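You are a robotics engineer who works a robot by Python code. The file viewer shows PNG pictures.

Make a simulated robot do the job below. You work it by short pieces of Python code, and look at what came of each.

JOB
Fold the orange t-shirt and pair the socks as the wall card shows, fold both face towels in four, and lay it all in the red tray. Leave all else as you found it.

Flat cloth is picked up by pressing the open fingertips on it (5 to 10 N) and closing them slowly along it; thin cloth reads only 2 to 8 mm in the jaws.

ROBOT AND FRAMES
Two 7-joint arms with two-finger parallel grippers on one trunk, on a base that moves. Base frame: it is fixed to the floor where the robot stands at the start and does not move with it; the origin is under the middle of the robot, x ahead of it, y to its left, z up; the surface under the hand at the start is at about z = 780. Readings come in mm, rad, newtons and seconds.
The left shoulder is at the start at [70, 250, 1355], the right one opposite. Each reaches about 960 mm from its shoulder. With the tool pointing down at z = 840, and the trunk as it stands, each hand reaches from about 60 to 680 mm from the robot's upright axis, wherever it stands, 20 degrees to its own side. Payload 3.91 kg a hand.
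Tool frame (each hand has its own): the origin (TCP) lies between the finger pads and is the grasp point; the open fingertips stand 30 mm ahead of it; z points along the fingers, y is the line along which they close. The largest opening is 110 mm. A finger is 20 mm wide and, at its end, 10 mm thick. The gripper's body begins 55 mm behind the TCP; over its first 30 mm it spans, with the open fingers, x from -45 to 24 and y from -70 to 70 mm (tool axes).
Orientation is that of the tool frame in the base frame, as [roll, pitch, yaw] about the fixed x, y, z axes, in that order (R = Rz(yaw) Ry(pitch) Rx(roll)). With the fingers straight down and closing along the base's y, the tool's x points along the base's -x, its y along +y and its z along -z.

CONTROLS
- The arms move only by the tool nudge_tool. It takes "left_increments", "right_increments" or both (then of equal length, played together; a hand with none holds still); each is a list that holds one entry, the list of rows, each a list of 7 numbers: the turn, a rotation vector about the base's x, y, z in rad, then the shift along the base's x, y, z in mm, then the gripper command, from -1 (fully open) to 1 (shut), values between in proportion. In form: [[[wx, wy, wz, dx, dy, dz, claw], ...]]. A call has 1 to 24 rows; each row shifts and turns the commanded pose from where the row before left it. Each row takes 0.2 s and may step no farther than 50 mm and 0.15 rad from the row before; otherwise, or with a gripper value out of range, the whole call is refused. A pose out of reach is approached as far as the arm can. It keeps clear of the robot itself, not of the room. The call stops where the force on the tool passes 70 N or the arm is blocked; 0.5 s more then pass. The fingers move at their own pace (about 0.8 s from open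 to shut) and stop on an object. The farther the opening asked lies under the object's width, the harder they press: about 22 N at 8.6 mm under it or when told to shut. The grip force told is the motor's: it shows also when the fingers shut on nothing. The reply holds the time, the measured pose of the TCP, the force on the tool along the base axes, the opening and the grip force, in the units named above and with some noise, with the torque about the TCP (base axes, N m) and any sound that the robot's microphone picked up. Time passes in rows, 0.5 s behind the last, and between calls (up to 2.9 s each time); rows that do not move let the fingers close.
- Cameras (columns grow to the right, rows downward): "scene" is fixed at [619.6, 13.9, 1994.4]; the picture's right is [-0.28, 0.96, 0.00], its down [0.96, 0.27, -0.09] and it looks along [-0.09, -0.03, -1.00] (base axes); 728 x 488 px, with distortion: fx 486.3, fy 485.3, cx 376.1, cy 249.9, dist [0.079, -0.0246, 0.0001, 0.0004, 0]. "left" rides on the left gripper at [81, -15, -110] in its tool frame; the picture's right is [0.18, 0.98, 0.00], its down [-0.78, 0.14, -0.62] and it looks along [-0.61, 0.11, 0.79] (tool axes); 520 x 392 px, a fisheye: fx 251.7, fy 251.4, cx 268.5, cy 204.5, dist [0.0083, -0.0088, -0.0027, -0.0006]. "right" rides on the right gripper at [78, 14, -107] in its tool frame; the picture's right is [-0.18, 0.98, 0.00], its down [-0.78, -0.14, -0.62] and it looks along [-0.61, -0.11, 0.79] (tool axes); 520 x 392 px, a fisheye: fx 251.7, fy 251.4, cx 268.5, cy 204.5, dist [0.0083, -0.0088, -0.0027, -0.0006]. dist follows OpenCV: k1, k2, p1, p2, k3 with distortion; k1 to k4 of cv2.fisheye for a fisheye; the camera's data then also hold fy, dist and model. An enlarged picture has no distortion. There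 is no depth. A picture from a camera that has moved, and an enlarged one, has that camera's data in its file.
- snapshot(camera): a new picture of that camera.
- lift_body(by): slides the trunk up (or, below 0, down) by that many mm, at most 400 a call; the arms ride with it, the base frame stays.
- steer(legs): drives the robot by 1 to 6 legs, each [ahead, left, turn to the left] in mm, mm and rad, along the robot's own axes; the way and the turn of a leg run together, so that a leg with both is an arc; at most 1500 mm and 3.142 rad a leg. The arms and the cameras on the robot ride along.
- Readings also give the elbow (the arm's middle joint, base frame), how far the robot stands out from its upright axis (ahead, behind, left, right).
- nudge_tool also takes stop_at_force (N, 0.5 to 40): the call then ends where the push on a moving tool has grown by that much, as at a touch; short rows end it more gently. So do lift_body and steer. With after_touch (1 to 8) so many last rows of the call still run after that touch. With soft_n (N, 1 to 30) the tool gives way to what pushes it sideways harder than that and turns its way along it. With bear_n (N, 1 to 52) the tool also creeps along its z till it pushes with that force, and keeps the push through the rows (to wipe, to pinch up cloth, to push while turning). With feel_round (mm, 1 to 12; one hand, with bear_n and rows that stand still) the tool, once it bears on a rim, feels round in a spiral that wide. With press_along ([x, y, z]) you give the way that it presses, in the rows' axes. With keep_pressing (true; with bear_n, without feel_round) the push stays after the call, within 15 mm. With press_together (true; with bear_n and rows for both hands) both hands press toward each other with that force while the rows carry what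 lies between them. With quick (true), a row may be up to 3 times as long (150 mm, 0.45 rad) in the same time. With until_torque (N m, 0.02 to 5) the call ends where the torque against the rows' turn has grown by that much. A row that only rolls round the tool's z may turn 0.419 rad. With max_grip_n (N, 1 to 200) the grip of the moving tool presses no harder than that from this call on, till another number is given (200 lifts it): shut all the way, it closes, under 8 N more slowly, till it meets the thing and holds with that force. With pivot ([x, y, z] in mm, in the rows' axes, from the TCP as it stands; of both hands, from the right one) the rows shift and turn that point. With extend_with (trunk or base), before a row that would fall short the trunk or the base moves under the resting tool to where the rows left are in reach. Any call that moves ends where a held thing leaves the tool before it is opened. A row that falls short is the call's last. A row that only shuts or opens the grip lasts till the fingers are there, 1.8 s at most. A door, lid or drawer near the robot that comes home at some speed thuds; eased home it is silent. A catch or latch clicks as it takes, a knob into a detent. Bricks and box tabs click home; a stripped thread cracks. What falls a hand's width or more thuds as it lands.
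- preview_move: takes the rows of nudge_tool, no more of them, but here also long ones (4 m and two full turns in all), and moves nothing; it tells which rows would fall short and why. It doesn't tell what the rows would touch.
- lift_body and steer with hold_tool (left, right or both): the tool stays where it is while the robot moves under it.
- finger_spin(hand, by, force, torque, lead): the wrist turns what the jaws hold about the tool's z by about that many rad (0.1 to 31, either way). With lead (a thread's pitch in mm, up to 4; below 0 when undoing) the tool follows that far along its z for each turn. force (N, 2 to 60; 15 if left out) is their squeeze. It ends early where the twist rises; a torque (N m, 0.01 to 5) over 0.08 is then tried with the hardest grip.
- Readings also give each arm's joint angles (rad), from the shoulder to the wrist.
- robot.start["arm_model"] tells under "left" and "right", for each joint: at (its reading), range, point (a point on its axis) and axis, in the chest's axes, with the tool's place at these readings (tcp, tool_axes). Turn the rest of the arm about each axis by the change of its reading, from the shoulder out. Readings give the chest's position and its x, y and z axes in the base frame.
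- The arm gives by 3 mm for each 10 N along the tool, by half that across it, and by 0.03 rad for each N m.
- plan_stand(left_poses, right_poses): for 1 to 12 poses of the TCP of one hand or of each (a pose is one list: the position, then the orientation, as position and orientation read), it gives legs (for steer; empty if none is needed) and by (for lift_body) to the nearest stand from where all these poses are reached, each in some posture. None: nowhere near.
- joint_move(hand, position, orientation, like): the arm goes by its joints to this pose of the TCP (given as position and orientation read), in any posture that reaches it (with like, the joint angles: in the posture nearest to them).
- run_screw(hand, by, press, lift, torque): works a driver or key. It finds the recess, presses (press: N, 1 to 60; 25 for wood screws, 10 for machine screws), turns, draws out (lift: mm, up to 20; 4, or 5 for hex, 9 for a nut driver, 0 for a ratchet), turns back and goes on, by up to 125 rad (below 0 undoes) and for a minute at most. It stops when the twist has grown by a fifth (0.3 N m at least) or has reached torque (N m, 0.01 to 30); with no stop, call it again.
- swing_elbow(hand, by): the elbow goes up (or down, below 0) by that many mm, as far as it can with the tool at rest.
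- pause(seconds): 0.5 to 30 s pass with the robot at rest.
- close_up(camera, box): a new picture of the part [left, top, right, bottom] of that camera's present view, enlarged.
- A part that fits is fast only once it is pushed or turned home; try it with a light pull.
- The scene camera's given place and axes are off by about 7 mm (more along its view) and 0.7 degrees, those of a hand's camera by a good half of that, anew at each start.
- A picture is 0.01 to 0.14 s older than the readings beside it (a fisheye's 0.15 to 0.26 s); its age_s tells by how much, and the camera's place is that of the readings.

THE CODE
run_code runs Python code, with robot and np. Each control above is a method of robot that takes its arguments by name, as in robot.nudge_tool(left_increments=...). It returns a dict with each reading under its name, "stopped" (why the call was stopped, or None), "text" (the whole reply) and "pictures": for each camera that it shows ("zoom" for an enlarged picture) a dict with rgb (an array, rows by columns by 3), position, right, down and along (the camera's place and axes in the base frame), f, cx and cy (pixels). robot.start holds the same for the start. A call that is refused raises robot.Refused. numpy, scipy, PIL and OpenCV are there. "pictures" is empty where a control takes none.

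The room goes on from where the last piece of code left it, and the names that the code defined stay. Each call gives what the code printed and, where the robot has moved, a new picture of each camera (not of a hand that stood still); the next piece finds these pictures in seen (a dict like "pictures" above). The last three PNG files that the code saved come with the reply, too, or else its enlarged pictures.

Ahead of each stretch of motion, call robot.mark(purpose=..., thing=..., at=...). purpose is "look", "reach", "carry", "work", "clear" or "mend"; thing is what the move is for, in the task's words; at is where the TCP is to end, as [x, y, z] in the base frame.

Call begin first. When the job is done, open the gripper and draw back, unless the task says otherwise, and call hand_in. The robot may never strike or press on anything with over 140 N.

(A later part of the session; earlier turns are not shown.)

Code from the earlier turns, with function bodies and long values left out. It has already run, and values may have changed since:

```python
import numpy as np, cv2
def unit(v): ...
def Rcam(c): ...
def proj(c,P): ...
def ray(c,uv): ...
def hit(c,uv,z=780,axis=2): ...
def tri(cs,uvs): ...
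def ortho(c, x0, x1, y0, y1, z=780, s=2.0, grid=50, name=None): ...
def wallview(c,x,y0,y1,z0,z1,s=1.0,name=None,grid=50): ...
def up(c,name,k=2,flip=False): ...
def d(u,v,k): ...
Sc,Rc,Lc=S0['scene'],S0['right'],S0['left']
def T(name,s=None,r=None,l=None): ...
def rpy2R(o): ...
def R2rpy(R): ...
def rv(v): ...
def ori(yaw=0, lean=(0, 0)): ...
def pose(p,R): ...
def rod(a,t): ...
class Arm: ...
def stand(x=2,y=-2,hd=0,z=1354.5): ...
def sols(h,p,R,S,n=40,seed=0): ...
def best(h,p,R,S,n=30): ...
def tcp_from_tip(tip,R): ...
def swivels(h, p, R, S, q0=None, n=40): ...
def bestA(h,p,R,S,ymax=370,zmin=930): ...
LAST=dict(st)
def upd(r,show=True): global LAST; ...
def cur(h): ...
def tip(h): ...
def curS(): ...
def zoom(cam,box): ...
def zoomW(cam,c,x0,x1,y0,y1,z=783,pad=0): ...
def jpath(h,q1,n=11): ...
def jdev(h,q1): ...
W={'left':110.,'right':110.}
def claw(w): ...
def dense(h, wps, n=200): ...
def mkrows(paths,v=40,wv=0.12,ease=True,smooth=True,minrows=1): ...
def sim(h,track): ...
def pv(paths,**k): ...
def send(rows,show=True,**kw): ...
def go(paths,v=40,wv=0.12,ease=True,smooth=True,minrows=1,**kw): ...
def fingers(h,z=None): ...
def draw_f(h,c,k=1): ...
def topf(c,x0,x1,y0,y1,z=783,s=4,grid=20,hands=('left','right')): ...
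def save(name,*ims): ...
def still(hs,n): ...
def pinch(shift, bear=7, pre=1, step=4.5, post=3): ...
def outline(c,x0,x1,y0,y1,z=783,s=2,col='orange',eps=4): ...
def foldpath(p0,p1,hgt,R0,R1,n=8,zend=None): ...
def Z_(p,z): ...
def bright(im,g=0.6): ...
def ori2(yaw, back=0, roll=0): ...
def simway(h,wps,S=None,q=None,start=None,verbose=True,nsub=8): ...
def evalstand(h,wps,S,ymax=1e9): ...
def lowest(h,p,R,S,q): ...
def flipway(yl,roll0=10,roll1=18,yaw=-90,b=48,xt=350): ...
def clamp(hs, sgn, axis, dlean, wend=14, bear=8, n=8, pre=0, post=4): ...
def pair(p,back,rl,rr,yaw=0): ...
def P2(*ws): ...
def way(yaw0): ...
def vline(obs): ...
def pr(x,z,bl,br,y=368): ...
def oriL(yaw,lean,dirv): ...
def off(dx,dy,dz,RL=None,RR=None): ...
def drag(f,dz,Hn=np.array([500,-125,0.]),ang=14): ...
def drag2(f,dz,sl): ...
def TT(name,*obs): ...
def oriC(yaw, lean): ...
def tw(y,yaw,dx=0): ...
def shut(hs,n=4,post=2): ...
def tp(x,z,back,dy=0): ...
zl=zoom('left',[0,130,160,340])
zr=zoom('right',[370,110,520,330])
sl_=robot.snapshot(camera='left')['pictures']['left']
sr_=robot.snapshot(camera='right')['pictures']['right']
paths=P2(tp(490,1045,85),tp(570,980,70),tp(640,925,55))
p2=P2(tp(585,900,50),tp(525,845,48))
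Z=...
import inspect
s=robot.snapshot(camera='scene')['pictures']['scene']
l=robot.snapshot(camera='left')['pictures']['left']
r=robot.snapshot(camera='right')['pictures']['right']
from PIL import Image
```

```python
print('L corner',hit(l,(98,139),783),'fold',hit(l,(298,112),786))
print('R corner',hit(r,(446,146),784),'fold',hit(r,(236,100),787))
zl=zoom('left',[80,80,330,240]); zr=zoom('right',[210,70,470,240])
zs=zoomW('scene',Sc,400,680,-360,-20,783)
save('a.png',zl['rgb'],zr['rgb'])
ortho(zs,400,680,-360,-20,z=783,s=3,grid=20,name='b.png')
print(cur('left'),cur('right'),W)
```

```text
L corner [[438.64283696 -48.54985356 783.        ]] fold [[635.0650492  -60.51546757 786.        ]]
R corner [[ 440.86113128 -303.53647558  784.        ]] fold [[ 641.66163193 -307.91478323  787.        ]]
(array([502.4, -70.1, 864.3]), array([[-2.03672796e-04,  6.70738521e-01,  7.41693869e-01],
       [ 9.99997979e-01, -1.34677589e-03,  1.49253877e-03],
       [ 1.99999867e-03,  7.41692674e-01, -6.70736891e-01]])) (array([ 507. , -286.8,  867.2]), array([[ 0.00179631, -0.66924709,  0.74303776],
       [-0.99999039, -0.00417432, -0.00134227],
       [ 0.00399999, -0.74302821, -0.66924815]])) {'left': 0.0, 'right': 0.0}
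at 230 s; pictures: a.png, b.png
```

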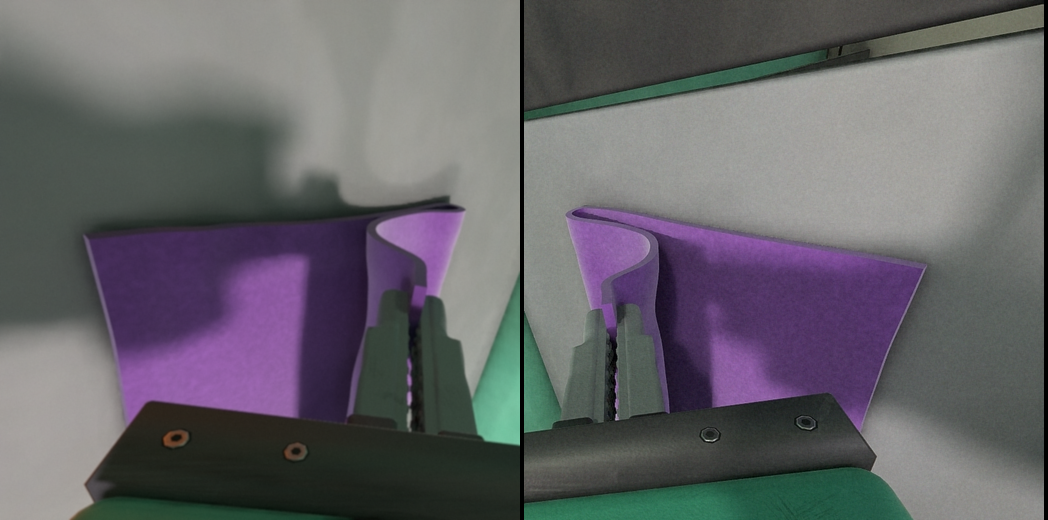

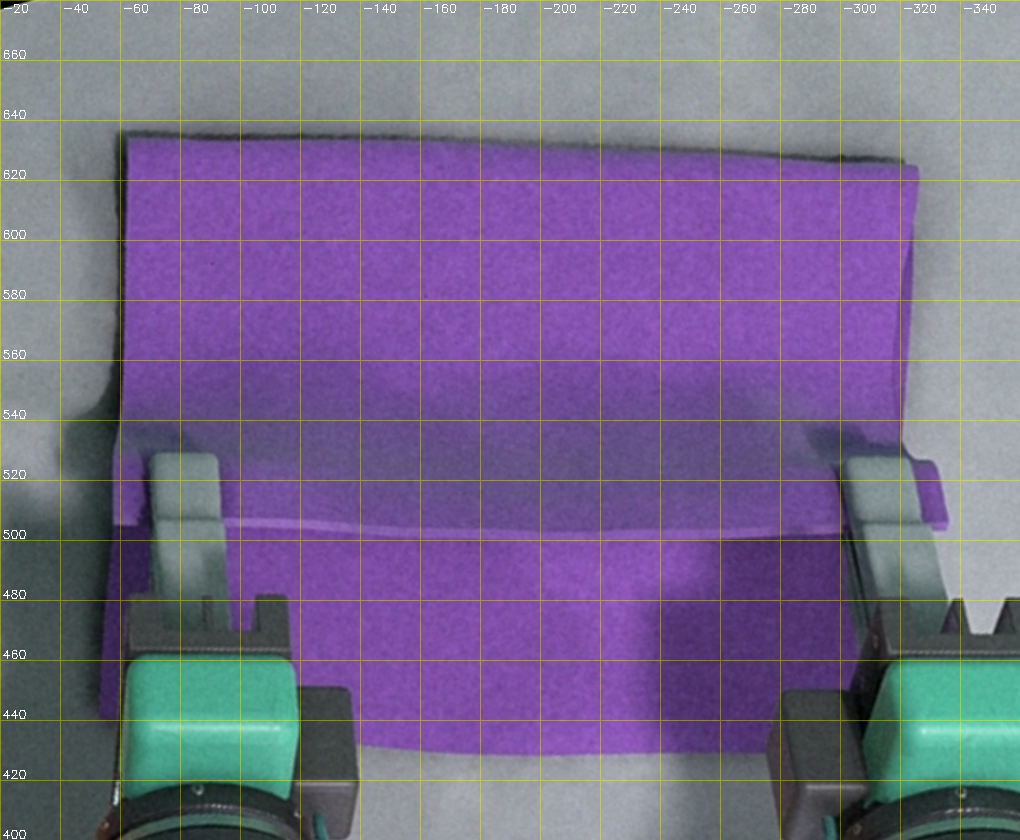

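```python
robot.mark(purpose='work',thing='purple face towel',at=[437,-68,821])
P={'left':[([488,-69,826],ori2(-90,48),0),([459,-68,801],ori2(-90,48),0)],
   'right':[([489,-286.8,828],ori2(90,48),0),([458,-287,802.5],ori2(90,48),0)]}
if pv(P,v=16): r=go(P,v=16)
print(tip('left'),tip('right'))
```

```text
rows 7
  sim left elb end [151. 272. 980.] ymax 272.0 zmin 980.0 margin 0.65 err 0.2 q [ 0.26  0.28 -1.22  1.71 -0.47 -1.26 -0.24]
  sim right elb end [ 184. -606. 1103.] ymax -603.0 zmin 1103.0 margin 0.57 err 0.3 q [ 0.46  0.84 -1.47  1.93 -0.34 -1.1   0.1 ]
  preview: every row is in reach
t 231.8 stopped None
  left p [436.9 -67.9 821.8] tip [459.2 -67.9 801.7] o [2.3  0.   1.57] F [0.1, -0.6, 0.1] w 3.1 g 16.5 
     elb [152.0, 273.9, 978.9] q [ 0.26  0.29 -1.23  1.72 -0.47 -1.27 -0.24]
  right p [ 435.5 -286.6  822.8] tip [ 457.8 -286.4  802.7] o [-2.31  0.   -1.57] F [-1.2, 0.6, -0.9] w 3.1 g 17.0 
     elb [185.0, -607.3, 1103.9] q [ 0.46  0.84 -1.48  1.94 -0.35 -1.1   0.11]
  base [-19.7, -72.2, 0.01] chest [-16.1, -74.2, 1353.4]
   ["left joints allow a turn about the tool's z of: [4.014, -2.443]", "right joints allow a turn about the tool's z of: [4.538, -3.84]", 'stops so far: 1']
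[459.19098852 -67.94004194 801.72239488] [ 457.75028243 -286.41491921  802.67810454]
at 232 s; pictures: scene, right, left
```

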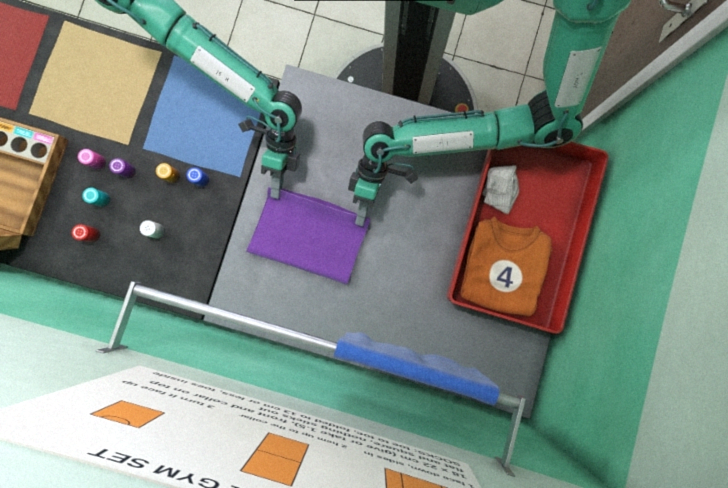

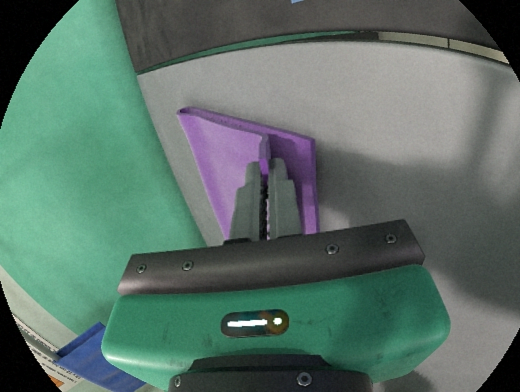

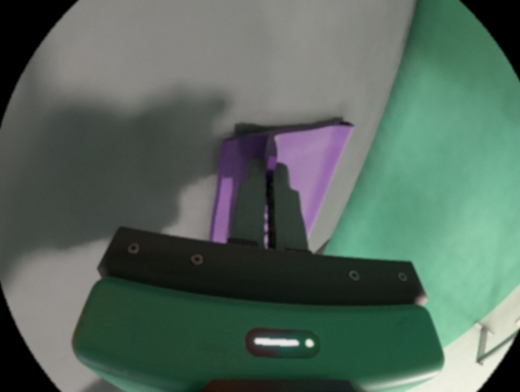

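```python
l=seen['left']; r=seen['right']
print('L corner',hit(l,(223,140),783),'fold',hit(l,(352,125),786))
print('R corner',hit(r,(315,140),784),'fold',hit(r,(179,111),787))
zl=zoom('left',[190,100,370,220]); zr=zoom('right',[160,90,340,210])
zs=zoomW('scene',Sc,400,680,-360,-20,783)
save('a.png',zl['rgb'],zr['rgb'])
ortho(zs,400,680,-360,-20,z=785,s=3,grid=20,name='b.png')
```

```text
L corner [[435.06989627 -47.62995116 783.        ]] fold [[623.22002424 -62.60137978 786.        ]]
R corner [[ 433.3391836  -305.70778478  784.        ]] fold [[ 622.12353652 -308.06557347  787.        ]]
at 232 s; pictures: a.png, b.png
```

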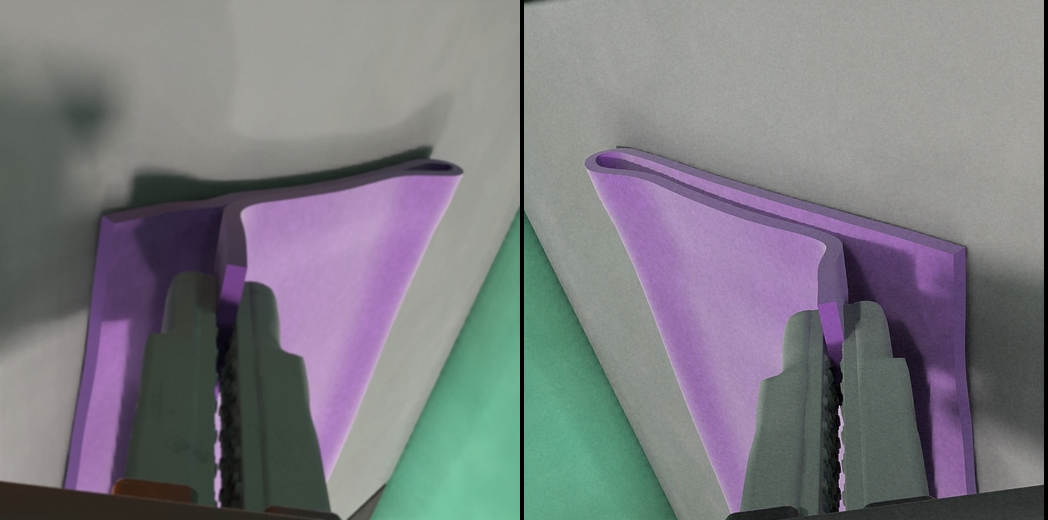

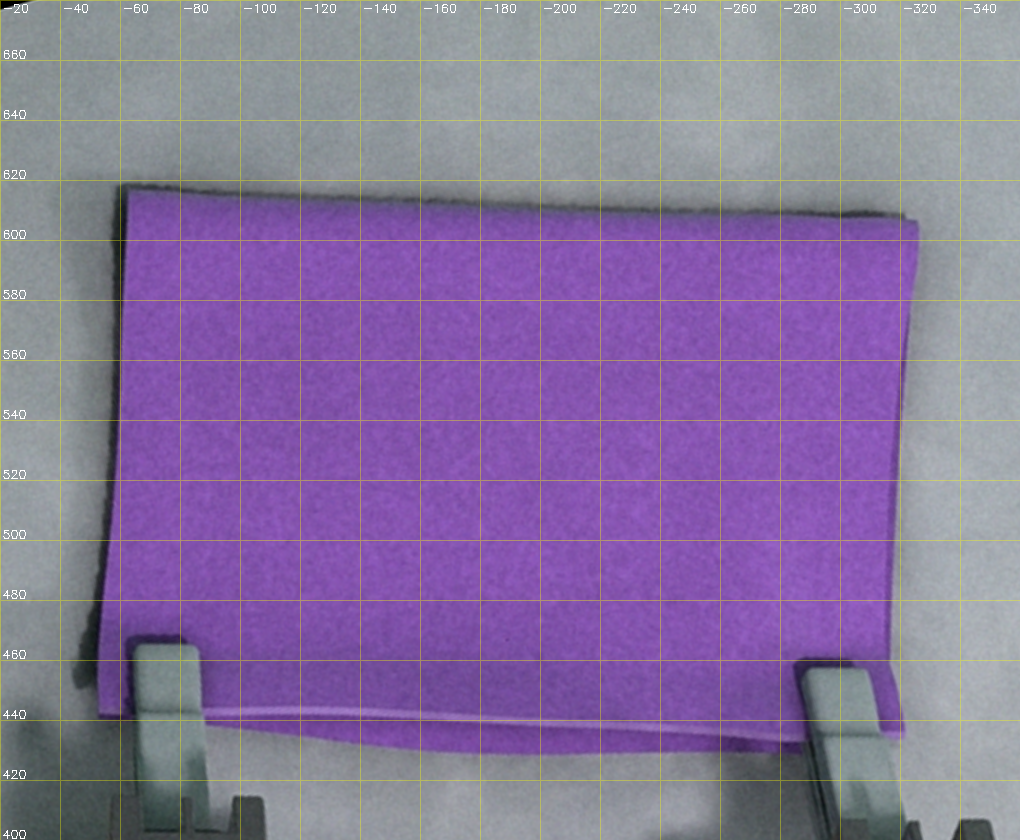

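```python
import linecache
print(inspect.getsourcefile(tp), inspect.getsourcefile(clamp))
ks=[k for k in linecache.cache if 'site-packages' not in k and 'lib/python' not in k]
print(len(ks),ks[:5],ks[-5:])
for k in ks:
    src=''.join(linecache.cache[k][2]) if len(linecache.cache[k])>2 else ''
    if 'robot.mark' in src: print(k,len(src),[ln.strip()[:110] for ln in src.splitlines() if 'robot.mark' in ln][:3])
```

```text
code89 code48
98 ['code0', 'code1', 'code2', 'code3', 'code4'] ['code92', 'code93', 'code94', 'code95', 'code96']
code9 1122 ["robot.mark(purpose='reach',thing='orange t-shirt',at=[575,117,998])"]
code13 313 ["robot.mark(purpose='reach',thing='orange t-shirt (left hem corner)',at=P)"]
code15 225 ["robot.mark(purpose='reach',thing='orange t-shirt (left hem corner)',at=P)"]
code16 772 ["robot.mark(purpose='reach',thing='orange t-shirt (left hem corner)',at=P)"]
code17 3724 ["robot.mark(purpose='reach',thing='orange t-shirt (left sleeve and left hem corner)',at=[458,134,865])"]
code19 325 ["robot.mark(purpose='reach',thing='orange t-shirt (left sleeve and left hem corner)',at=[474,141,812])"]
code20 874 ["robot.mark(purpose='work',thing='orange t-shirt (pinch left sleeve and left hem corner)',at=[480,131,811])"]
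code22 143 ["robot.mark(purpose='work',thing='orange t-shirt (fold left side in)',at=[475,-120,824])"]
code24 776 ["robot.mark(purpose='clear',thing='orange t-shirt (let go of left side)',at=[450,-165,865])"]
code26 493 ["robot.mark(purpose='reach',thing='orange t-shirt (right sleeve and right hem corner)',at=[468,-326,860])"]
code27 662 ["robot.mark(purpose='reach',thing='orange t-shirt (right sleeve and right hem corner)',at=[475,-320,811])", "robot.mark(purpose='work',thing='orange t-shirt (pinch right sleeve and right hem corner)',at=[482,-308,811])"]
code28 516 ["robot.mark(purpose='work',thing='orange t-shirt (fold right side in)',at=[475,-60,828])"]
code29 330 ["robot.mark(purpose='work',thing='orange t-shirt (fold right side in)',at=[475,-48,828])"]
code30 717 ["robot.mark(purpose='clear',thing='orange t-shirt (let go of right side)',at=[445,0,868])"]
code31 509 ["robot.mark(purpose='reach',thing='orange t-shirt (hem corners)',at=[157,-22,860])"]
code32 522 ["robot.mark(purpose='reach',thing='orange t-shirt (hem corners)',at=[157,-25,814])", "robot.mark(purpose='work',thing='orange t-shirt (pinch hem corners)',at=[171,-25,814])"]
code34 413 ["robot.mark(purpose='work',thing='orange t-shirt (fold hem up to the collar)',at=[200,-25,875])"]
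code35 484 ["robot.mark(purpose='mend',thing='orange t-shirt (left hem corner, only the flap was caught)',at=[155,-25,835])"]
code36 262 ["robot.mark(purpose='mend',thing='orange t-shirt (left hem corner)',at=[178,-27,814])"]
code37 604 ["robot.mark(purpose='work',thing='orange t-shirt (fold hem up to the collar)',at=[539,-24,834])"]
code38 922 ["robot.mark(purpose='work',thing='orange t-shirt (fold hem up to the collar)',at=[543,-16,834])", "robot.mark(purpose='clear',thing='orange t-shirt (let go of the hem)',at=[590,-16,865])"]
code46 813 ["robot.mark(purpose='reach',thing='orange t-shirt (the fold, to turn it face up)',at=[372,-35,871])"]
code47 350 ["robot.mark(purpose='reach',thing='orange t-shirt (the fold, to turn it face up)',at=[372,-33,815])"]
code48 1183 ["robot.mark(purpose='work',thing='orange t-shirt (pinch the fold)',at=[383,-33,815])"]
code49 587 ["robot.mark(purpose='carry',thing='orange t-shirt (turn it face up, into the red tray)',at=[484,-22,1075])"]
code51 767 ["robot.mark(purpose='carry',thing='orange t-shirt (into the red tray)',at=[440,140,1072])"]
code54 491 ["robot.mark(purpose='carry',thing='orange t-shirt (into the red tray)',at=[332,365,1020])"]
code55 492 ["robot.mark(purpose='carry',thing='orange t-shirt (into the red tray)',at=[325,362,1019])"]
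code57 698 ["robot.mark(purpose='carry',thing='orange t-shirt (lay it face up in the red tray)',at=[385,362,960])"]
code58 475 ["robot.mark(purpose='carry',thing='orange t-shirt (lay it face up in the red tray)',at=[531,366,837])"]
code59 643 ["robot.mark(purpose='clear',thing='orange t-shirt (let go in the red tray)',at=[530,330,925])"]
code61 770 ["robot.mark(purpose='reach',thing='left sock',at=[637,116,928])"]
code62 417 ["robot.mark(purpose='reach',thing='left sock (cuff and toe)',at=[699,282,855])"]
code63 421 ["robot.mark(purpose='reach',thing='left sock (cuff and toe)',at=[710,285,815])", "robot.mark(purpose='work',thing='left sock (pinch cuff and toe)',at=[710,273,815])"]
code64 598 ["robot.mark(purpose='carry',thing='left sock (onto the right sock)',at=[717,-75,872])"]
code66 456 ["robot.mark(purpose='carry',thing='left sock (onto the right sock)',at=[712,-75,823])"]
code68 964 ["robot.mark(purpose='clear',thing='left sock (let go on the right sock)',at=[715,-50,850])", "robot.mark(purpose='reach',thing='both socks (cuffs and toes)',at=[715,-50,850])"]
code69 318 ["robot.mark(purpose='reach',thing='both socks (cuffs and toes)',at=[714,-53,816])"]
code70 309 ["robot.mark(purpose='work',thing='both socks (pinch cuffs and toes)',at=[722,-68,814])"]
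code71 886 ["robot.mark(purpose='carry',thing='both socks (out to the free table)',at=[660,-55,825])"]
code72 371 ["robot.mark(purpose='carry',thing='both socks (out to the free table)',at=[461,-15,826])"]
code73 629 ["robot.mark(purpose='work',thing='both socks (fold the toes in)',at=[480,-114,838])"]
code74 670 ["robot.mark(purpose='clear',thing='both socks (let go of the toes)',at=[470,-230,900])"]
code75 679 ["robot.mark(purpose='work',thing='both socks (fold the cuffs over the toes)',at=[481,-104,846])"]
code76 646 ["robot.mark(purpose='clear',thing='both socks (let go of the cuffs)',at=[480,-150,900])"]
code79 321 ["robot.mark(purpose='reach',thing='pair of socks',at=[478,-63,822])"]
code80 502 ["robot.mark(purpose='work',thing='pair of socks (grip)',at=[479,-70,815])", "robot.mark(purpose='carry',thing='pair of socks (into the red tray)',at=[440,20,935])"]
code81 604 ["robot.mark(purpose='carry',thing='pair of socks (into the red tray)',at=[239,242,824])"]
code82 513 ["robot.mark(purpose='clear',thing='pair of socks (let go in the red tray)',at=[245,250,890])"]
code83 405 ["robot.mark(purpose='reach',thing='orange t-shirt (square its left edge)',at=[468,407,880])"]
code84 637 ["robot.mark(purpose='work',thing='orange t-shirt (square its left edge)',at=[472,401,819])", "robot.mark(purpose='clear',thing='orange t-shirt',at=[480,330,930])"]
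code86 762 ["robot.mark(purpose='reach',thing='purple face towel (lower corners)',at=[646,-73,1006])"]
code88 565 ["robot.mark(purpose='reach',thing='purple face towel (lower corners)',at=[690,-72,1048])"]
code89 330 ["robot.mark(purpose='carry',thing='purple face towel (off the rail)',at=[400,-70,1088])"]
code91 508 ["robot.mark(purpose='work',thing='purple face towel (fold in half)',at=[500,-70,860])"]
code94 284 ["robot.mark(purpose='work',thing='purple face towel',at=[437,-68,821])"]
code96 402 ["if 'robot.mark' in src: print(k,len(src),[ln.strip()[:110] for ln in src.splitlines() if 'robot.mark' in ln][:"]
at 232 s; pictures: none, as the robot has not moved
```

```python
robot.mark(purpose='clear',thing='purple face towel (let go of the corners)',at=[400,-100,868])
P={'left':[([455,-68,803],ori2(-90,48),14),([436,-68,807],ori2(-90,47),24),([412,-70,816],ori2(-88,42),28),([408,-100,845],ori2(-72,28),36)],
   'right':[([454,-287,804],ori2(90,48),14),([434,-287,808],ori2(90,47),24),([410,-290,817],ori2(91,42),28),([425,-318,850],ori2(105,26),36)]}
if pv(P,v=16,wv=0.11): r=go(P,v=16,wv=0.11)
Z=zoomW('scene',Sc,400,680,-360,-20,783); ortho(Z,400,680,-360,-20,z=786,s=3,grid=20,name='b.png'); _=outline(Z,400,680,-360,-20,z=786,col='purple')
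```

```text
rows 8
  sim left elb end [133. 220. 965.] ymax 277.0 zmin 965.0 margin 0.42 err 0.3 q [ 0.2   0.15 -1.05  1.86 -0.18 -1.58 -0.22]
  sim right elb end [ 209. -645. 1174.] ymax -607.0 zmin 1104.0 margin 0.39 err 0.2 q [ 0.7   0.99 -1.53  2.12  0.31 -1.16 -0.4 ]
  preview: every row is in reach
t 233.9 stopped None
  left p [ 392.9 -100.3  871.2] tip [ 407.1 -100.2  844.8] o [2.67 0.14 1.85] F [-0.1, 0.0, 0.0] w 36.0 g 0.1 
     elb [131.0, 221.0, 964.9] q [ 0.19  0.15 -1.06  1.87 -0.19 -1.58 -0.22]
  right p [ 411.9 -318.1  877.1] tip [ 425.1 -318.2  850.1] o [-2.7  -0.12 -1.34] F [-0.8, -0.2, -0.5] w 36.0 g 0.1 
     elb [205.9, -643.9, 1171.9] q [ 0.68  0.99 -1.51  2.13  0.3  -1.17 -0.4 ]
  base [-19.7, -72.2, 0.01] chest [-16.2, -74.7, 1354.0]
   ["left joints allow a turn about the tool's z of: [4.363, -1.396]", "right joints allow a turn about the tool's z of: [4.887, -3.316]", 'stops so far: 1']
(614,-62) (458,-52) (437,-54) (438,-104) (430,-170) (428,-314) (605,-324)
  rect [ 520. -189.] [268. 183.] 87.8 fill 0.95
at 234 s; pictures: scene, right, left, b.png
```

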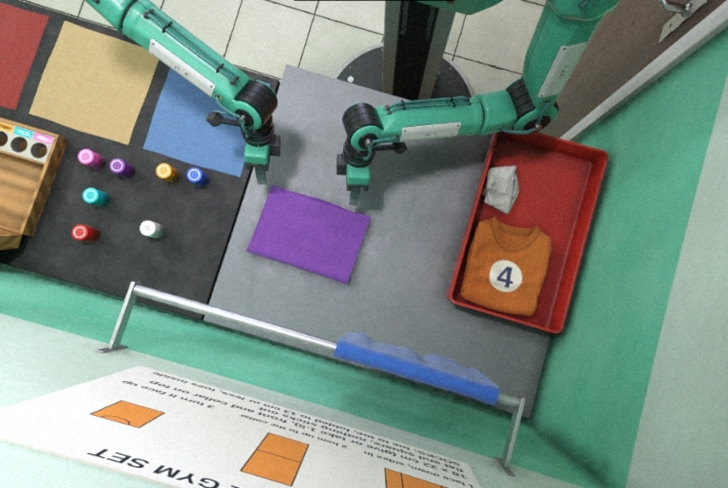

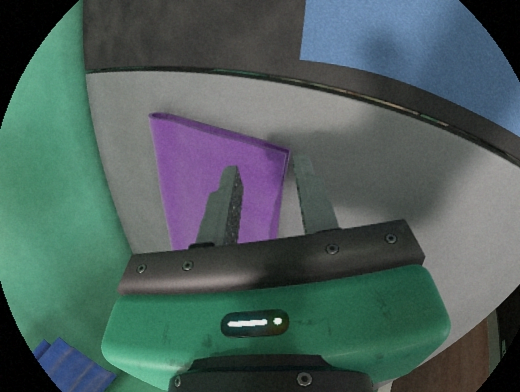

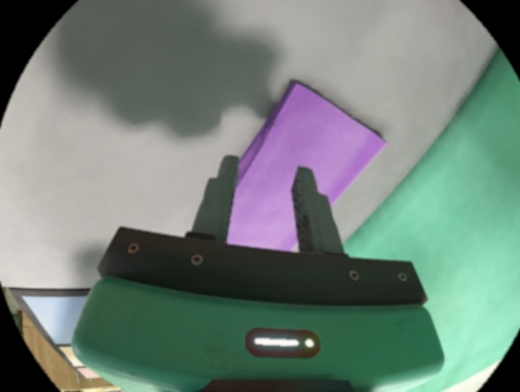

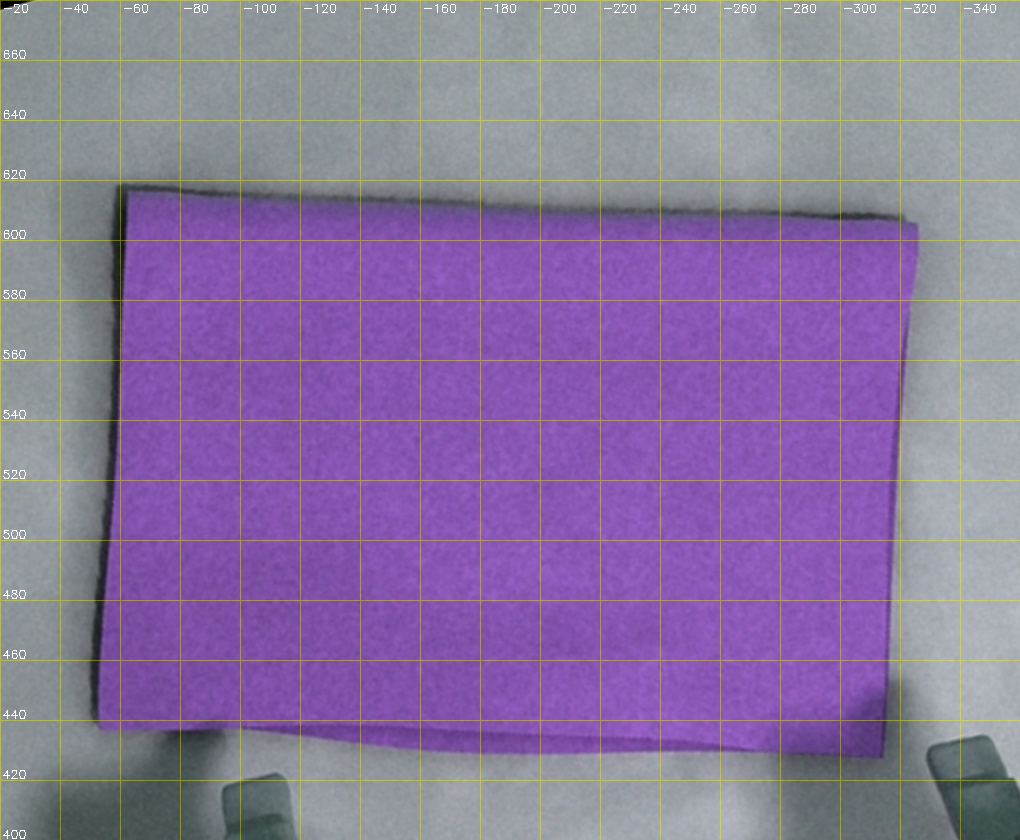

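```python
RLt=ori(-2.5,(-2,-7)); RRt=ori(177.5,(3,-7))
P={'left':[([425,-200,852],ori(-36,(-14,-3)),40),([449,-303,830],RLt,42)],
   'right':[([530,-318,858],ori(145,(-8,-4)),40),([596,-311,831],RRt,42)]}
robot.mark(purpose='reach',thing='purple face towel (right corners, for the second fold)',at=[448,-307,860])
if pv(P,v=32,wv=0.125):
    r=go(P,v=32,wv=0.125)
    zl=zoom('left',[170,60,370,260]); zr=zoom('right',[170,60,370,260])
    save('a.png',zl['rgb'],zr['rgb'])
    save('b.png',topf(zl,380,520,-370,-230,788),topf(zr,530,670,-380,-240,790))
    Z=zoomW('scene',Sc,400,680,-380,-20,783); ortho(Z,400,680,-380,-20,z=786,s=2.4,grid=20,name='top.png')
```

```text
rows 12
  sim left elb end [ 290.    6. 1086.] ymax 219.0 zmin 963.0 margin 0.0 err 0.3 q [ 0.72 -0.4  -1.25  0.89  0.48 -1.61  1.13]
  sim right elb end [ 348. -550. 1207.] ymax -550.0 zmin 1171.0 margin 0.39 err 0.0 q [ 1.11  0.66 -1.64  1.32  1.43 -1.11 -2.42]
  preview: left hand would fall short: row 12 (row 12: the arm would meet the robot's body; short by 10.0 mm and 0.052 rad; the last pose is in reach with the trunk moved by -150.0 mm; with extend_with the robot looks for a place from which the rows are in reach)
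at 234 s; pictures: scene
```

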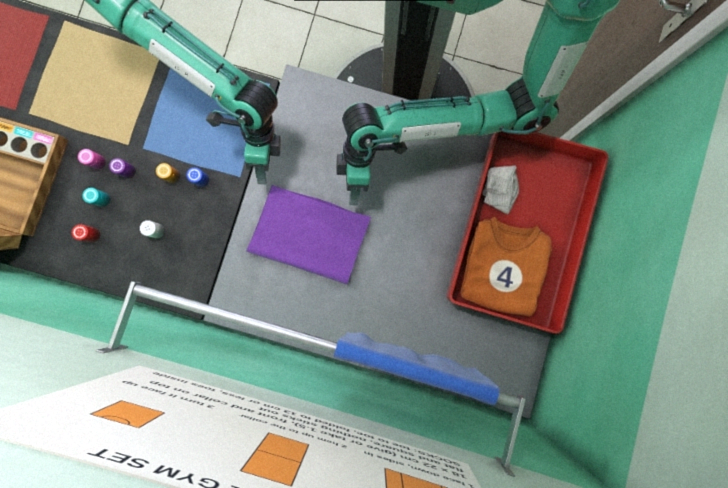

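```python
S0=curS(); q0=np.array(LAST['left_joint angles'])
def showsw(h,p,R,S,q,step=3):
    s=swivels(h,tcp_from_tip(np.array(p,float),R),R,S,q0=q)
    for t in s[::step]: print('   ',t[1][3].round(),round(t[2],2),t[0].round(2))
    return s
print('now'); s_now=showsw('left',tip('left'),cur('left')[1],S0,q0)
for nm,p,R in [('pinch',[449,-301,783],ori(-2.5,(-2,-7))),('clamped',[449,-288,783],ori(-2.5,(-2,-16)))]:
    for dz in (0,-80):
        S=(S0[0]+[0,0,dz],S0[1]); print(nm,dz); _=showsw('left',p,R,S,np.array([0.72,-0.3,-1.25,0.89,0.48,-1.61,1.13]))
```

```text
now
    [157. 233. 974.] 0.41 [ 0.26  0.18 -1.13  1.86 -0.13 -1.59 -0.13]
    [ 232.  261. 1010.] 0.4 [ 0.49  0.26 -1.37  1.86  0.05 -1.61  0.11]
    [ 301.  269. 1060.] 0.43 [ 0.72  0.27 -1.61  1.86  0.21 -1.57  0.35]
    [ 362.  256. 1121.] 0.5 [ 0.95  0.24 -1.86  1.86  0.37 -1.5   0.59]
    [ 409.  220. 1190.] 0.46 [ 1.17  0.14 -2.1   1.86  0.52 -1.39  0.82]
    [ 435.  163. 1262.] 0.24 [ 1.37 -0.01 -2.32  1.86  0.64 -1.25  1.05]
    [ 436.   89. 1328.] 0.05 [ 1.54 -0.2  -2.52  1.86  0.73 -1.07  1.29]
    [ 82. 185. 956.] 0.46 [ 0.06  0.06 -0.91  1.86 -0.3  -1.54 -0.38]
    [ 15. 118. 960.] 0.29 [-0.12 -0.12 -0.71  1.86 -0.46 -1.44 -0.63]
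    [-37.  38. 988.] 0.07 [-0.27 -0.33 -0.52  1.86 -0.6  -1.3  -0.88]
pinch 0
pinch -80
    [ 312.   19. 1020.] 0.04 [ 0.79 -0.37 -1.32  0.99  0.6  -1.67  1.2 ]
    [ 349.   26. 1060.] 0.06 [ 0.95 -0.35 -1.56  0.99  0.9  -1.55  1.32]
    [ 376.   21. 1109.] 0.04 [ 1.12 -0.36 -1.81  0.99  1.19 -1.41  1.41]
    [ 386.    8. 1148.] 0.0 [ 1.23 -0.4  -1.99  0.99  1.41 -1.29  1.44]
clamped 0
clamped -80
at 234 s; pictures: none, as the robot has not moved
```

```python
print({k:v for k,v in LAST.items() if 'out' in k or 'stand' in k or 'robot' in k}); print([k for k in LAST])
Lw=[([449,-301,783],ori(-2.5,(-2,-7))),([449,-288,783],ori(-2.5,(-2,-17))),([452,-190,895],ori(-2.5,(-2,5))),([457,-75,805],ori(-2.5,(-2,30))),([459,-20,800],ori(-2.5,(-2,0)))]
Rw=[([596,-309,783],ori(177.5,(3,-7))),([596,-296,783],ori(177.5,(3,-17))),([600,-198,895],ori(177.5,(3,5))),([605,-85,805],ori(177.5,(3,30))),([607,-30,800],ori(177.5,(3,0)))]
def moved(S_new):
    c0,C0=curS(); c1,C1=S_new; out={}
    for h in('left','right'): out[h]=(c1+C1@C0.T@(tip(h)-c0),C1@C0.T@cur(h)[1])
    return out
for bx,hd,z in [(-20,-0.15,1354),(-20,-0.25,1354),(-20,-0.15,1280),(-20,-0.25,1280),(10,-0.2,1354),(10,-0.25,1300),(20,-0.3,1354)]:
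    S=stand(bx,-75,hd,z); print((bx,hd,z))
    for h,wp in(('left',Lw),('right',Rw)):
        o=simway(h,wp,S=S,verbose=False,start=moved(S)[h])
        print('   ',h,[f'{t[3]:.2f}/{t[4]:.0f}' for t in o],'elb',o[1][1][3].round(),o[3][1][3].round())
```

```text
{'robot x, y, heading': [-19.7, -72.2, 0.01], 'stands out': [470.0, 290.0, 370.0, 640.0], "left joints allow a turn about the tool's z of": [4.363, -1.396], "right joints allow a turn about the tool's z of": [4.887, -3.316], 'left hand out of reach, approached as far as the arm can': 'row 1'}
['stopped', 'text', 'clock', 'left_position', 'left_orientation', 'left_force', 'left_torque', 'left_width', 'left_grip_force', 'left_joint angles', 'left_elbow', 'right_position', 'right_orientation', 'right_force', 'right_torque', 'right_width', 'right_grip_force', 'right_joint angles', 'right_elbow', 'trunk travel left (down, up)', 'robot x, y, heading', 'stands out', 'chest position', 'chest axes', 'pictures', 'arm_model', 'stops so far', 'stopped in leg 1', "left joints allow a turn about the tool's z of", "right joints allow a turn about the tool's z of", 'left_mean force', 'right_mean force', 'left hand out of reach, approached as far as the arm can']
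(-20, -0.15, 1354)
    left ['0.00/0', '0.00/0', '0.06/0', '0.18/0', '0.28/0'] elb [ 259.  -35. 1054.] [138. 233. 964.]
    right ['0.42/0', '0.27/0', '0.37/0', '0.00/22', '0.00/18'] elb [ 316. -509. 1167.] [ 334. -203. 1156.]
(-20, -0.25, 1354)
    left ['0.00/0', '0.00/0', '0.04/0', '0.13/0', '0.24/0'] elb [ 229.  -51. 1031.] [102. 155. 954.]
    right ['0.34/0', '0.19/0', '0.28/0', '0.00/92', '0.00/118'] elb [ 300. -483. 1160.] [ 367. -259. 1263.]
(-20, -0.15, 1280)
    left ['0.00/0', '0.00/0', '0.00/0', '0.06/0', '0.15/0'] elb [253. -34. 975.] [184. 279. 910.]
    right ['0.46/0', '0.39/0', '0.47/0', '0.00/0', '0.03/0'] elb [ 314. -542. 1127.] [ 359. -208. 1128.]
(-20, -0.25, 1280)
    left ['0.00/0', '0.00/0', '0.00/18', '0.00/8', '0.05/0'] elb [229. -51. 957.] [ 92.  39. 897.]
    right ['0.45/0', '0.32/0', '0.40/0', '0.00/42', '0.00/86'] elb [ 299. -522. 1121.] [ 329. -241. 1098.]
(10, -0.2, 1354)
    left ['0.00/0', '0.00/0', '0.05/0', '0.13/0', '0.24/0'] elb [ 247.  -38. 1027.] [116. 192. 956.]
    right ['0.47/0', '0.32/0', '0.42/0', '0.00/28', '0.00/13'] elb [ 324. -524. 1167.] [ 358. -221. 1158.]
(10, -0.25, 1300)
    left ['0.00/0', '0.00/0', '0.00/8', '0.01/0', '0.10/0'] elb [235. -46. 966.] [ 89.  59. 914.]
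    right ['0.46/0', '0.38/0', '0.46/0', '0.00/46', '0.00/17'] elb [ 314. -539. 1134.] [ 366. -243. 1132.]
(20, -0.3, 1354)
    left ['0.00/0', '0.00/0', '0.03/0', '0.12/0', '0.24/0'] elb [ 228.  -50. 1012.] [ 99. 149. 959.]
    right ['0.43/0', '0.28/0', '0.37/0', '0.00/135', '0.00/155'] elb [ 313. -511. 1160.] [ 285. -239. 1077.]
at 234 s; pictures: none, as the robot has not moved
```

```python
def bestsw(h,p,R,S,seed):
    s=swivels(h,tcp_from_tip(np.array(p,float),R),R,S,q0=np.array(seed))
    if not s: return 'none'
    t=max(s,key=lambda t:t[2]); return f'm {t[2]:.2f} elb {t[1][3].round()} q {t[0].round(2)}'
for bx,hd,z in [(-20,0.01,1354),(-20,0.01,1230),(-20,-0.1,1354),(-20,-0.1,1250),(-20,-0.15,1280),(20,-0.1,1354),(20,-0.1,1280),(20,-0.15,1280)]:
    S=stand(bx,-75,hd,z); print((bx,hd,z))
    print('   L pinch ',bestsw('left',*Lw[0],S,[0.95,-0.3,-1.56,0.99,0.9,-1.55,1.32]))
    print('   L clamp ',bestsw('left',*Lw[1],S,[0.95,-0.3,-1.56,0.99,0.9,-1.55,1.32]))
    print('   R end   ',bestsw('right',*Rw[3],S,[0.95,-0.1,-1.56,0.8,0.9,-1.55,-2.0]))
```

```text
(-20, 0.01, 1354)
   L pinch  none
   L clamp  none
   R end    m 0.18 elb [ 372. -211. 1144.] q [ 0.99 -0.22 -1.51  0.51  0.8  -1.61 -2.22]
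(-20, 0.01, 1230)
   L pinch  m 0.07 elb [ 372.   33. 1048.] q [ 1.06 -0.33 -1.6   1.08  1.03 -1.58  1.39]
   L clamp  none
   R end    m 0.32 elb [ 435. -267. 1133.] q [ 1.34 -0.08 -1.9   0.94  1.36 -1.68 -2.  ]
(-20, -0.1, 1354)
   L pinch  m 0.13 elb [ 339.   15. 1098.] q [ 0.82 -0.27 -1.49  0.89  0.77 -1.45  1.29]
   L clamp  m 0.04 elb [ 330.  -19. 1112.] q [ 0.84 -0.36 -1.54  0.73  0.77 -1.56  1.27]
   R end    none
(-20, -0.1, 1250)
   L pinch  m 0.20 elb [ 396.   36. 1055.] q [ 1.04 -0.2  -1.59  1.16  1.02 -1.57  1.45]
   L clamp  m 0.12 elb [ 388.    8. 1064.] q [ 1.06 -0.28 -1.63  1.04  1.04 -1.7   1.43]
   R end    m 0.15 elb [ 375. -243. 1080.] q [ 1.1  -0.25 -1.48  0.71  0.83 -1.8  -2.21]
(-20, -0.15, 1280)
   L pinch  m 0.25 elb [ 401.   34. 1072.] q [ 1.01 -0.15 -1.6   1.15  1.   -1.53  1.47]
   L clamp  m 0.17 elb [ 393.    5. 1080.] q [ 1.02 -0.23 -1.64  1.03  1.02 -1.65  1.45]
   R end    m 0.00 elb [ 350. -207. 1109.] q [ 1.07 -0.4  -1.51  0.47  0.8  -1.69 -2.3 ]
(20, -0.1, 1354)
   L pinch  m 0.16 elb [ 373.   27. 1085.] q [ 0.79 -0.24 -1.53  1.02  0.74 -1.5   1.38]
   L clamp  m 0.08 elb [ 366.   -5. 1097.] q [ 0.8  -0.33 -1.57  0.88  0.76 -1.61  1.36]
   R end    m 0.11 elb [ 383. -226. 1137.] q [ 0.95 -0.29 -1.55  0.59  0.77 -1.65 -2.18]
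(20, -0.1, 1280)
   L pinch  m 0.20 elb [ 423.   37. 1064.] q [ 0.98 -0.2  -1.64  1.2   0.97 -1.55  1.53]
   L clamp  m 0.13 elb [ 392.   12. 1040.] q [ 0.88 -0.27 -1.51  1.09  0.81 -1.77  1.43]
   R end    m 0.21 elb [ 420. -268. 1110.] q [ 1.12 -0.19 -1.69  0.87  1.02 -1.75 -2.05]
(20, -0.15, 1280)
   L pinch  m 0.26 elb [ 436.   38. 1062.] q [ 0.98 -0.15 -1.62  1.25  0.97 -1.56  1.56]
   L clamp  m 0.18 elb [ 405.   14. 1036.] q [ 0.88 -0.22 -1.5   1.14  0.82 -1.78  1.47]
   R end    m 0.13 elb [ 393. -256. 1087.] q [ 1.03 -0.27 -1.52  0.79  0.8  -1.8  -2.15]
at 234 s; pictures: none, as the robot has not moved
```

```python
print(LAST['trunk travel left (down, up)'])
def rng(h,p,R,S,seeds):
    out=[]
    for sd in seeds:
        s=swivels(h,tcp_from_tip(np.array(p,float),R),R,S,q0=np.array(sd))
        s=[t for t in s if t[2]>0.1]
        if s:
            s.sort(key=lambda t:t[1][3,1]); 
            return ' | '.join(f'{t[1][3].round()} m{t[2]:.2f}' for t in s[::max(1,len(s)//5)])+f' q7 {s[0][0][6]:.2f}'
    return 'none'
sdL=[[0.2,0.2,-0.6,2.0,0.3,-1.5,0.8],[0.6,0.4,-1.0,1.7,0.6,-1.4,1.0],[0.2,0.2,-0.6,2.0,0.3,-1.5,-2.0]]
for st_ in [(-20,-75,-0.12,1250),(-20,-75,0,1354),(-20,-75,0,1430),(-20,-75,-0.12,1430)]:
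    S=stand(*st_); print(st_)
    print('  L tray end  ',rng('left',[250,315,800],ori(0,(0,-35)),S,sdL))
    print('  L tray touch',rng('left',[250,420,910],ori(0,(0,-15)),S,sdL))
    print('  R tray end  ',rng('right',[250,315,800],ori(0,(0,-35)),S,[[0.7,-0.2,-1.3,1.0,0.5,-1.2,0.5]]))
    print('  R tray touch',rng('right',[250,420,910],ori(0,(0,-35)),S,[[0.7,-0.2,-1.3,1.0,0.5,-1.2,0.5]]))
for st_ in [(-20,-75,0,1354),(-20,-75,0.15,1354),(-20,-75,0.15,1280),(-20,-20,0,1354),(-20,-75,0.1,1430)]:
    S=stand(*st_); print(st_)
    for nm,x,z,b in(('grip',712,1068,132),('pulled',450,1190,90)):
        print('  L',nm,rng('left',[x,216,z],ori2(-90,b),S,[[0.2,0.2,-0.6,1.5,0.3,0.8,0.0],[0.2,0.2,-0.6,1.5,0.3,-0.8,0.0]]))
        print('  R',nm,rng('right',[x,2,z],ori2(90,b),S,[[0.4,0.0,-0.9,1.2,0.3,0.8,0.0],[0.4,0.0,-0.9,1.2,0.3,-0.8,0.0]]))
```

```text
[-789.0, 151.0]
(-20, -75, -0.12, 1250)
  L tray end   [ 291.  498. 1180.] m0.12 | [ 262.  511. 1163.] m0.12 | [ 238.  519. 1148.] m0.12 | [ 216.  524. 1134.] m0.12 | [ 195.  527. 1121.] m0.12 | [ 185.  528. 1115.] m0.12 | [ 174.  528. 1108.] m0.12 q7 1.72
  L tray touch none
  R tray end   none
  R tray touch none
(-20, -75, 0, 1354)
  L tray end   [-108.   93.  995.] m0.18 | [-105.  291. 1003.] m0.28 | [ -16.  435. 1056.] m0.17 | [  58.  483. 1097.] m0.18 | [ 109.  499. 1125.] m0.22 q7 -0.23
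  L tray touch [ 63.  84. 965.] m0.13 | [ -99.  313. 1008.] m0.12 | [-114.  398. 1063.] m0.21 | [-103.  476. 1135.] m0.24 | [ -44.  551. 1247.] m0.24 q7 -1.05
  R tray end   none
  R tray touch none
(-20, -75, 0, 1430)
  L tray end   [ -91.   75. 1069.] m0.13 | [-102.  263. 1069.] m0.47 | [ -18.  408. 1111.] m0.33 | [ 257.  457. 1236.] m0.41 | [ 201.  475. 1211.] m0.46 q7 -0.16
  L tray touch [  27.   78. 1043.] m0.12 | [-103.  262. 1069.] m0.31 | [ -99.  465. 1195.] m0.40 | [  33.  567. 1343.] m0.40 | [ 104.  571. 1392.] m0.40 | [  77.  572. 1375.] m0.40 q7 -0.94
  R tray end   none
  R tray touch none
(-20, -75, -0.12, 1430)
  L tray end   [ -94.   91. 1077.] m0.14 | [ -93.  282. 1087.] m0.48 | [ 336.  419. 1257.] m0.17 | [  67.  459. 1157.] m0.35 | [ 212.  475. 1213.] m0.46 q7 -0.11
  L tray touch [  38.   69. 1044.] m0.10 | [ -53.  162. 1052.] m0.32 | [-110.  278. 1094.] m0.37 | [-116.  398. 1167.] m0.37 | [ -67.  499. 1259.] m0.25 q7 -0.97
  R tray end   none
  R tray touch none
(-20, -75, 0, 1354)
  L grip [186. 257. 987.] m0.12 | [ 211.  331. 1023.] m0.62 | [ 378.  358. 1218.] m0.21 | [ 357.  376. 1195.] m0.30 | [ 334.  387. 1170.] m0.40 | [ 312.  393. 1144.] m0.50 q7 1.40
  R grip [ 343. -254. 1093.] m0.28 | [ 358. -252. 1112.] m0.27 | [ 318. -247. 1069.] m0.26 | [ 300. -238. 1056.] m0.23 | [ 385. -229. 1160.] m0.20 | [ 276. -217. 1043.] m0.17 | [ 261. -200. 1039.] m0.12 q7 0.75
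  L pulled none
  R pulled [ 324. -334. 1065.] m0.14 | [ 273. -326. 1024.] m0.29 | [ 216. -311.  991.] m0.38 | [ 154. -287.  970.] m0.36 | [  90. -255.  962.] m0.27 | [  29. -217.  969.] m0.17 q7 -0.40
(-20, -75, 0.15, 1354)
  L grip [ 194.  277. 1011.] m0.29 | [ 216.  326. 1042.] m0.69 | [ 231.  345. 1062.] m0.77 | [ 249.  359. 1085.] m0.76 | [ 268.  368. 1110.] m0.66 q7 1.34
  R grip [ 379. -284. 1085.] m0.47 | [ 399. -280. 1109.] m0.38 | [ 321. -268. 1035.] m0.43 | [ 298. -252. 1021.] m0.37 | [ 276. -232. 1012.] m0.31 | [ 249. -198. 1007.] m0.20 q7 0.64
  L pulled none
  R pulled [ 316. -320. 1028.] m0.17 | [ 259. -311.  994.] m0.30 | [ 196. -295.  970.] m0.30 | [ 131. -270.  959.] m0.30 | [  65. -238.  961.] m0.25 | [   4. -201.  978.] m0.13 q7 -0.51
(-20, -75, 0.15, 1280)
  L grip [181. 260. 926.] m0.14 | [200. 335. 962.] m0.66 | [221. 372. 997.] m0.84 | [ 239.  391. 1025.] m0.89 | [ 258.  403. 1055.] m0.79 | [ 279.  409. 1086.] m0.68 q7 1.36
  R grip [ 403. -318. 1038.] m0.51 | [ 425. -314. 1071.] m0.39 | [ 336. -298.  970.] m0.51 | [ 308. -278.  950.] m0.44 | [ 282. -255.  937.] m0.37 | [ 238. -199.  928.] m0.20 q7 0.47
  L pulled none
  R pulled [ 316. -272.  956.] m0.17 | [ 287. -264.  938.] m0.23 | [ 256. -254.  923.] m0.23 | [ 224. -242.  911.] m0.23 | [ 190. -229.  903.] m0.23 | [ 156. -215.  899.] m0.23 | [ 122. -199.  898.] m0.18 | [  89. -182.  901.] m0.12 q7 -0.75
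(-20, -20, 0, 1354)
  L grip [189. 281. 983.] m0.12 | [ 218.  356. 1014.] m0.62 | [ 391.  382. 1212.] m0.19 | [ 370.  401. 1188.] m0.29 | [ 348.  414. 1162.] m0.39 | [ 325.  420. 1135.] m0.49 q7 1.32
  R grip [ 353. -260. 1095.] m0.43 | [ 371. -256. 1118.] m0.42 | [ 387. -247. 1142.] m0.33 | [ 279. -228. 1030.] m0.34 | [ 260. -208. 1020.] m0.28 | [ 236. -175. 1014.] m0.19 q7 0.73
  L pulled none
  R pulled [ 330. -337. 1079.] m0.13 | [ 281. -331. 1035.] m0.25 | [ 226. -316.  999.] m0.25 | [ 167. -292.  973.] m0.25 | [ 105. -259.  958.] m0.25 | [  44. -218.  957.] m0.25 | [ -13. -172.  971.] m0.20 q7 -0.36
(-20, -75, 0.1, 1430)
  L grip [ 219.  248. 1088.] m0.18 | [ 231.  278. 1102.] m0.49 | [ 243.  294. 1115.] m0.67 | [ 256.  307. 1130.] m0.67 | [ 321.  312. 1197.] m0.38 | [ 280.  318. 1155.] m0.56 | [ 296.  319. 1172.] m0.49 q7 1.45
  R grip [ 332. -189. 1153.] m0.20 | [ 325. -188. 1147.] m0.19 | [ 341. -187. 1163.] m0.19 | [ 346. -183. 1170.] m0.18 | [ 308. -179. 1137.] m0.15 | [ 351. -175. 1180.] m0.15 | [ 299. -169. 1134.] m0.11 q7 0.98
  L pulled [ -85.   68. 1062.] m0.12 | [-116.  225. 1057.] m0.12 | [ -86.  390. 1106.] m0.12 | [  26.  524. 1221.] m0.12 | [  77.  544. 1269.] m0.12 q7 -2.36
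  R pulled [ 300. -351. 1103.] m0.22 | [ 325. -350. 1122.] m0.15 | [ 216. -344. 1058.] m0.44 | [ 155. -328. 1039.] m0.44 | [  93. -303. 1031.] m0.42 | [  32. -270. 1035.] m0.32 | [ -23. -230. 1051.] m0.20 q7 -0.29
at 234 s; pictures: none, as the robot has not moved
```

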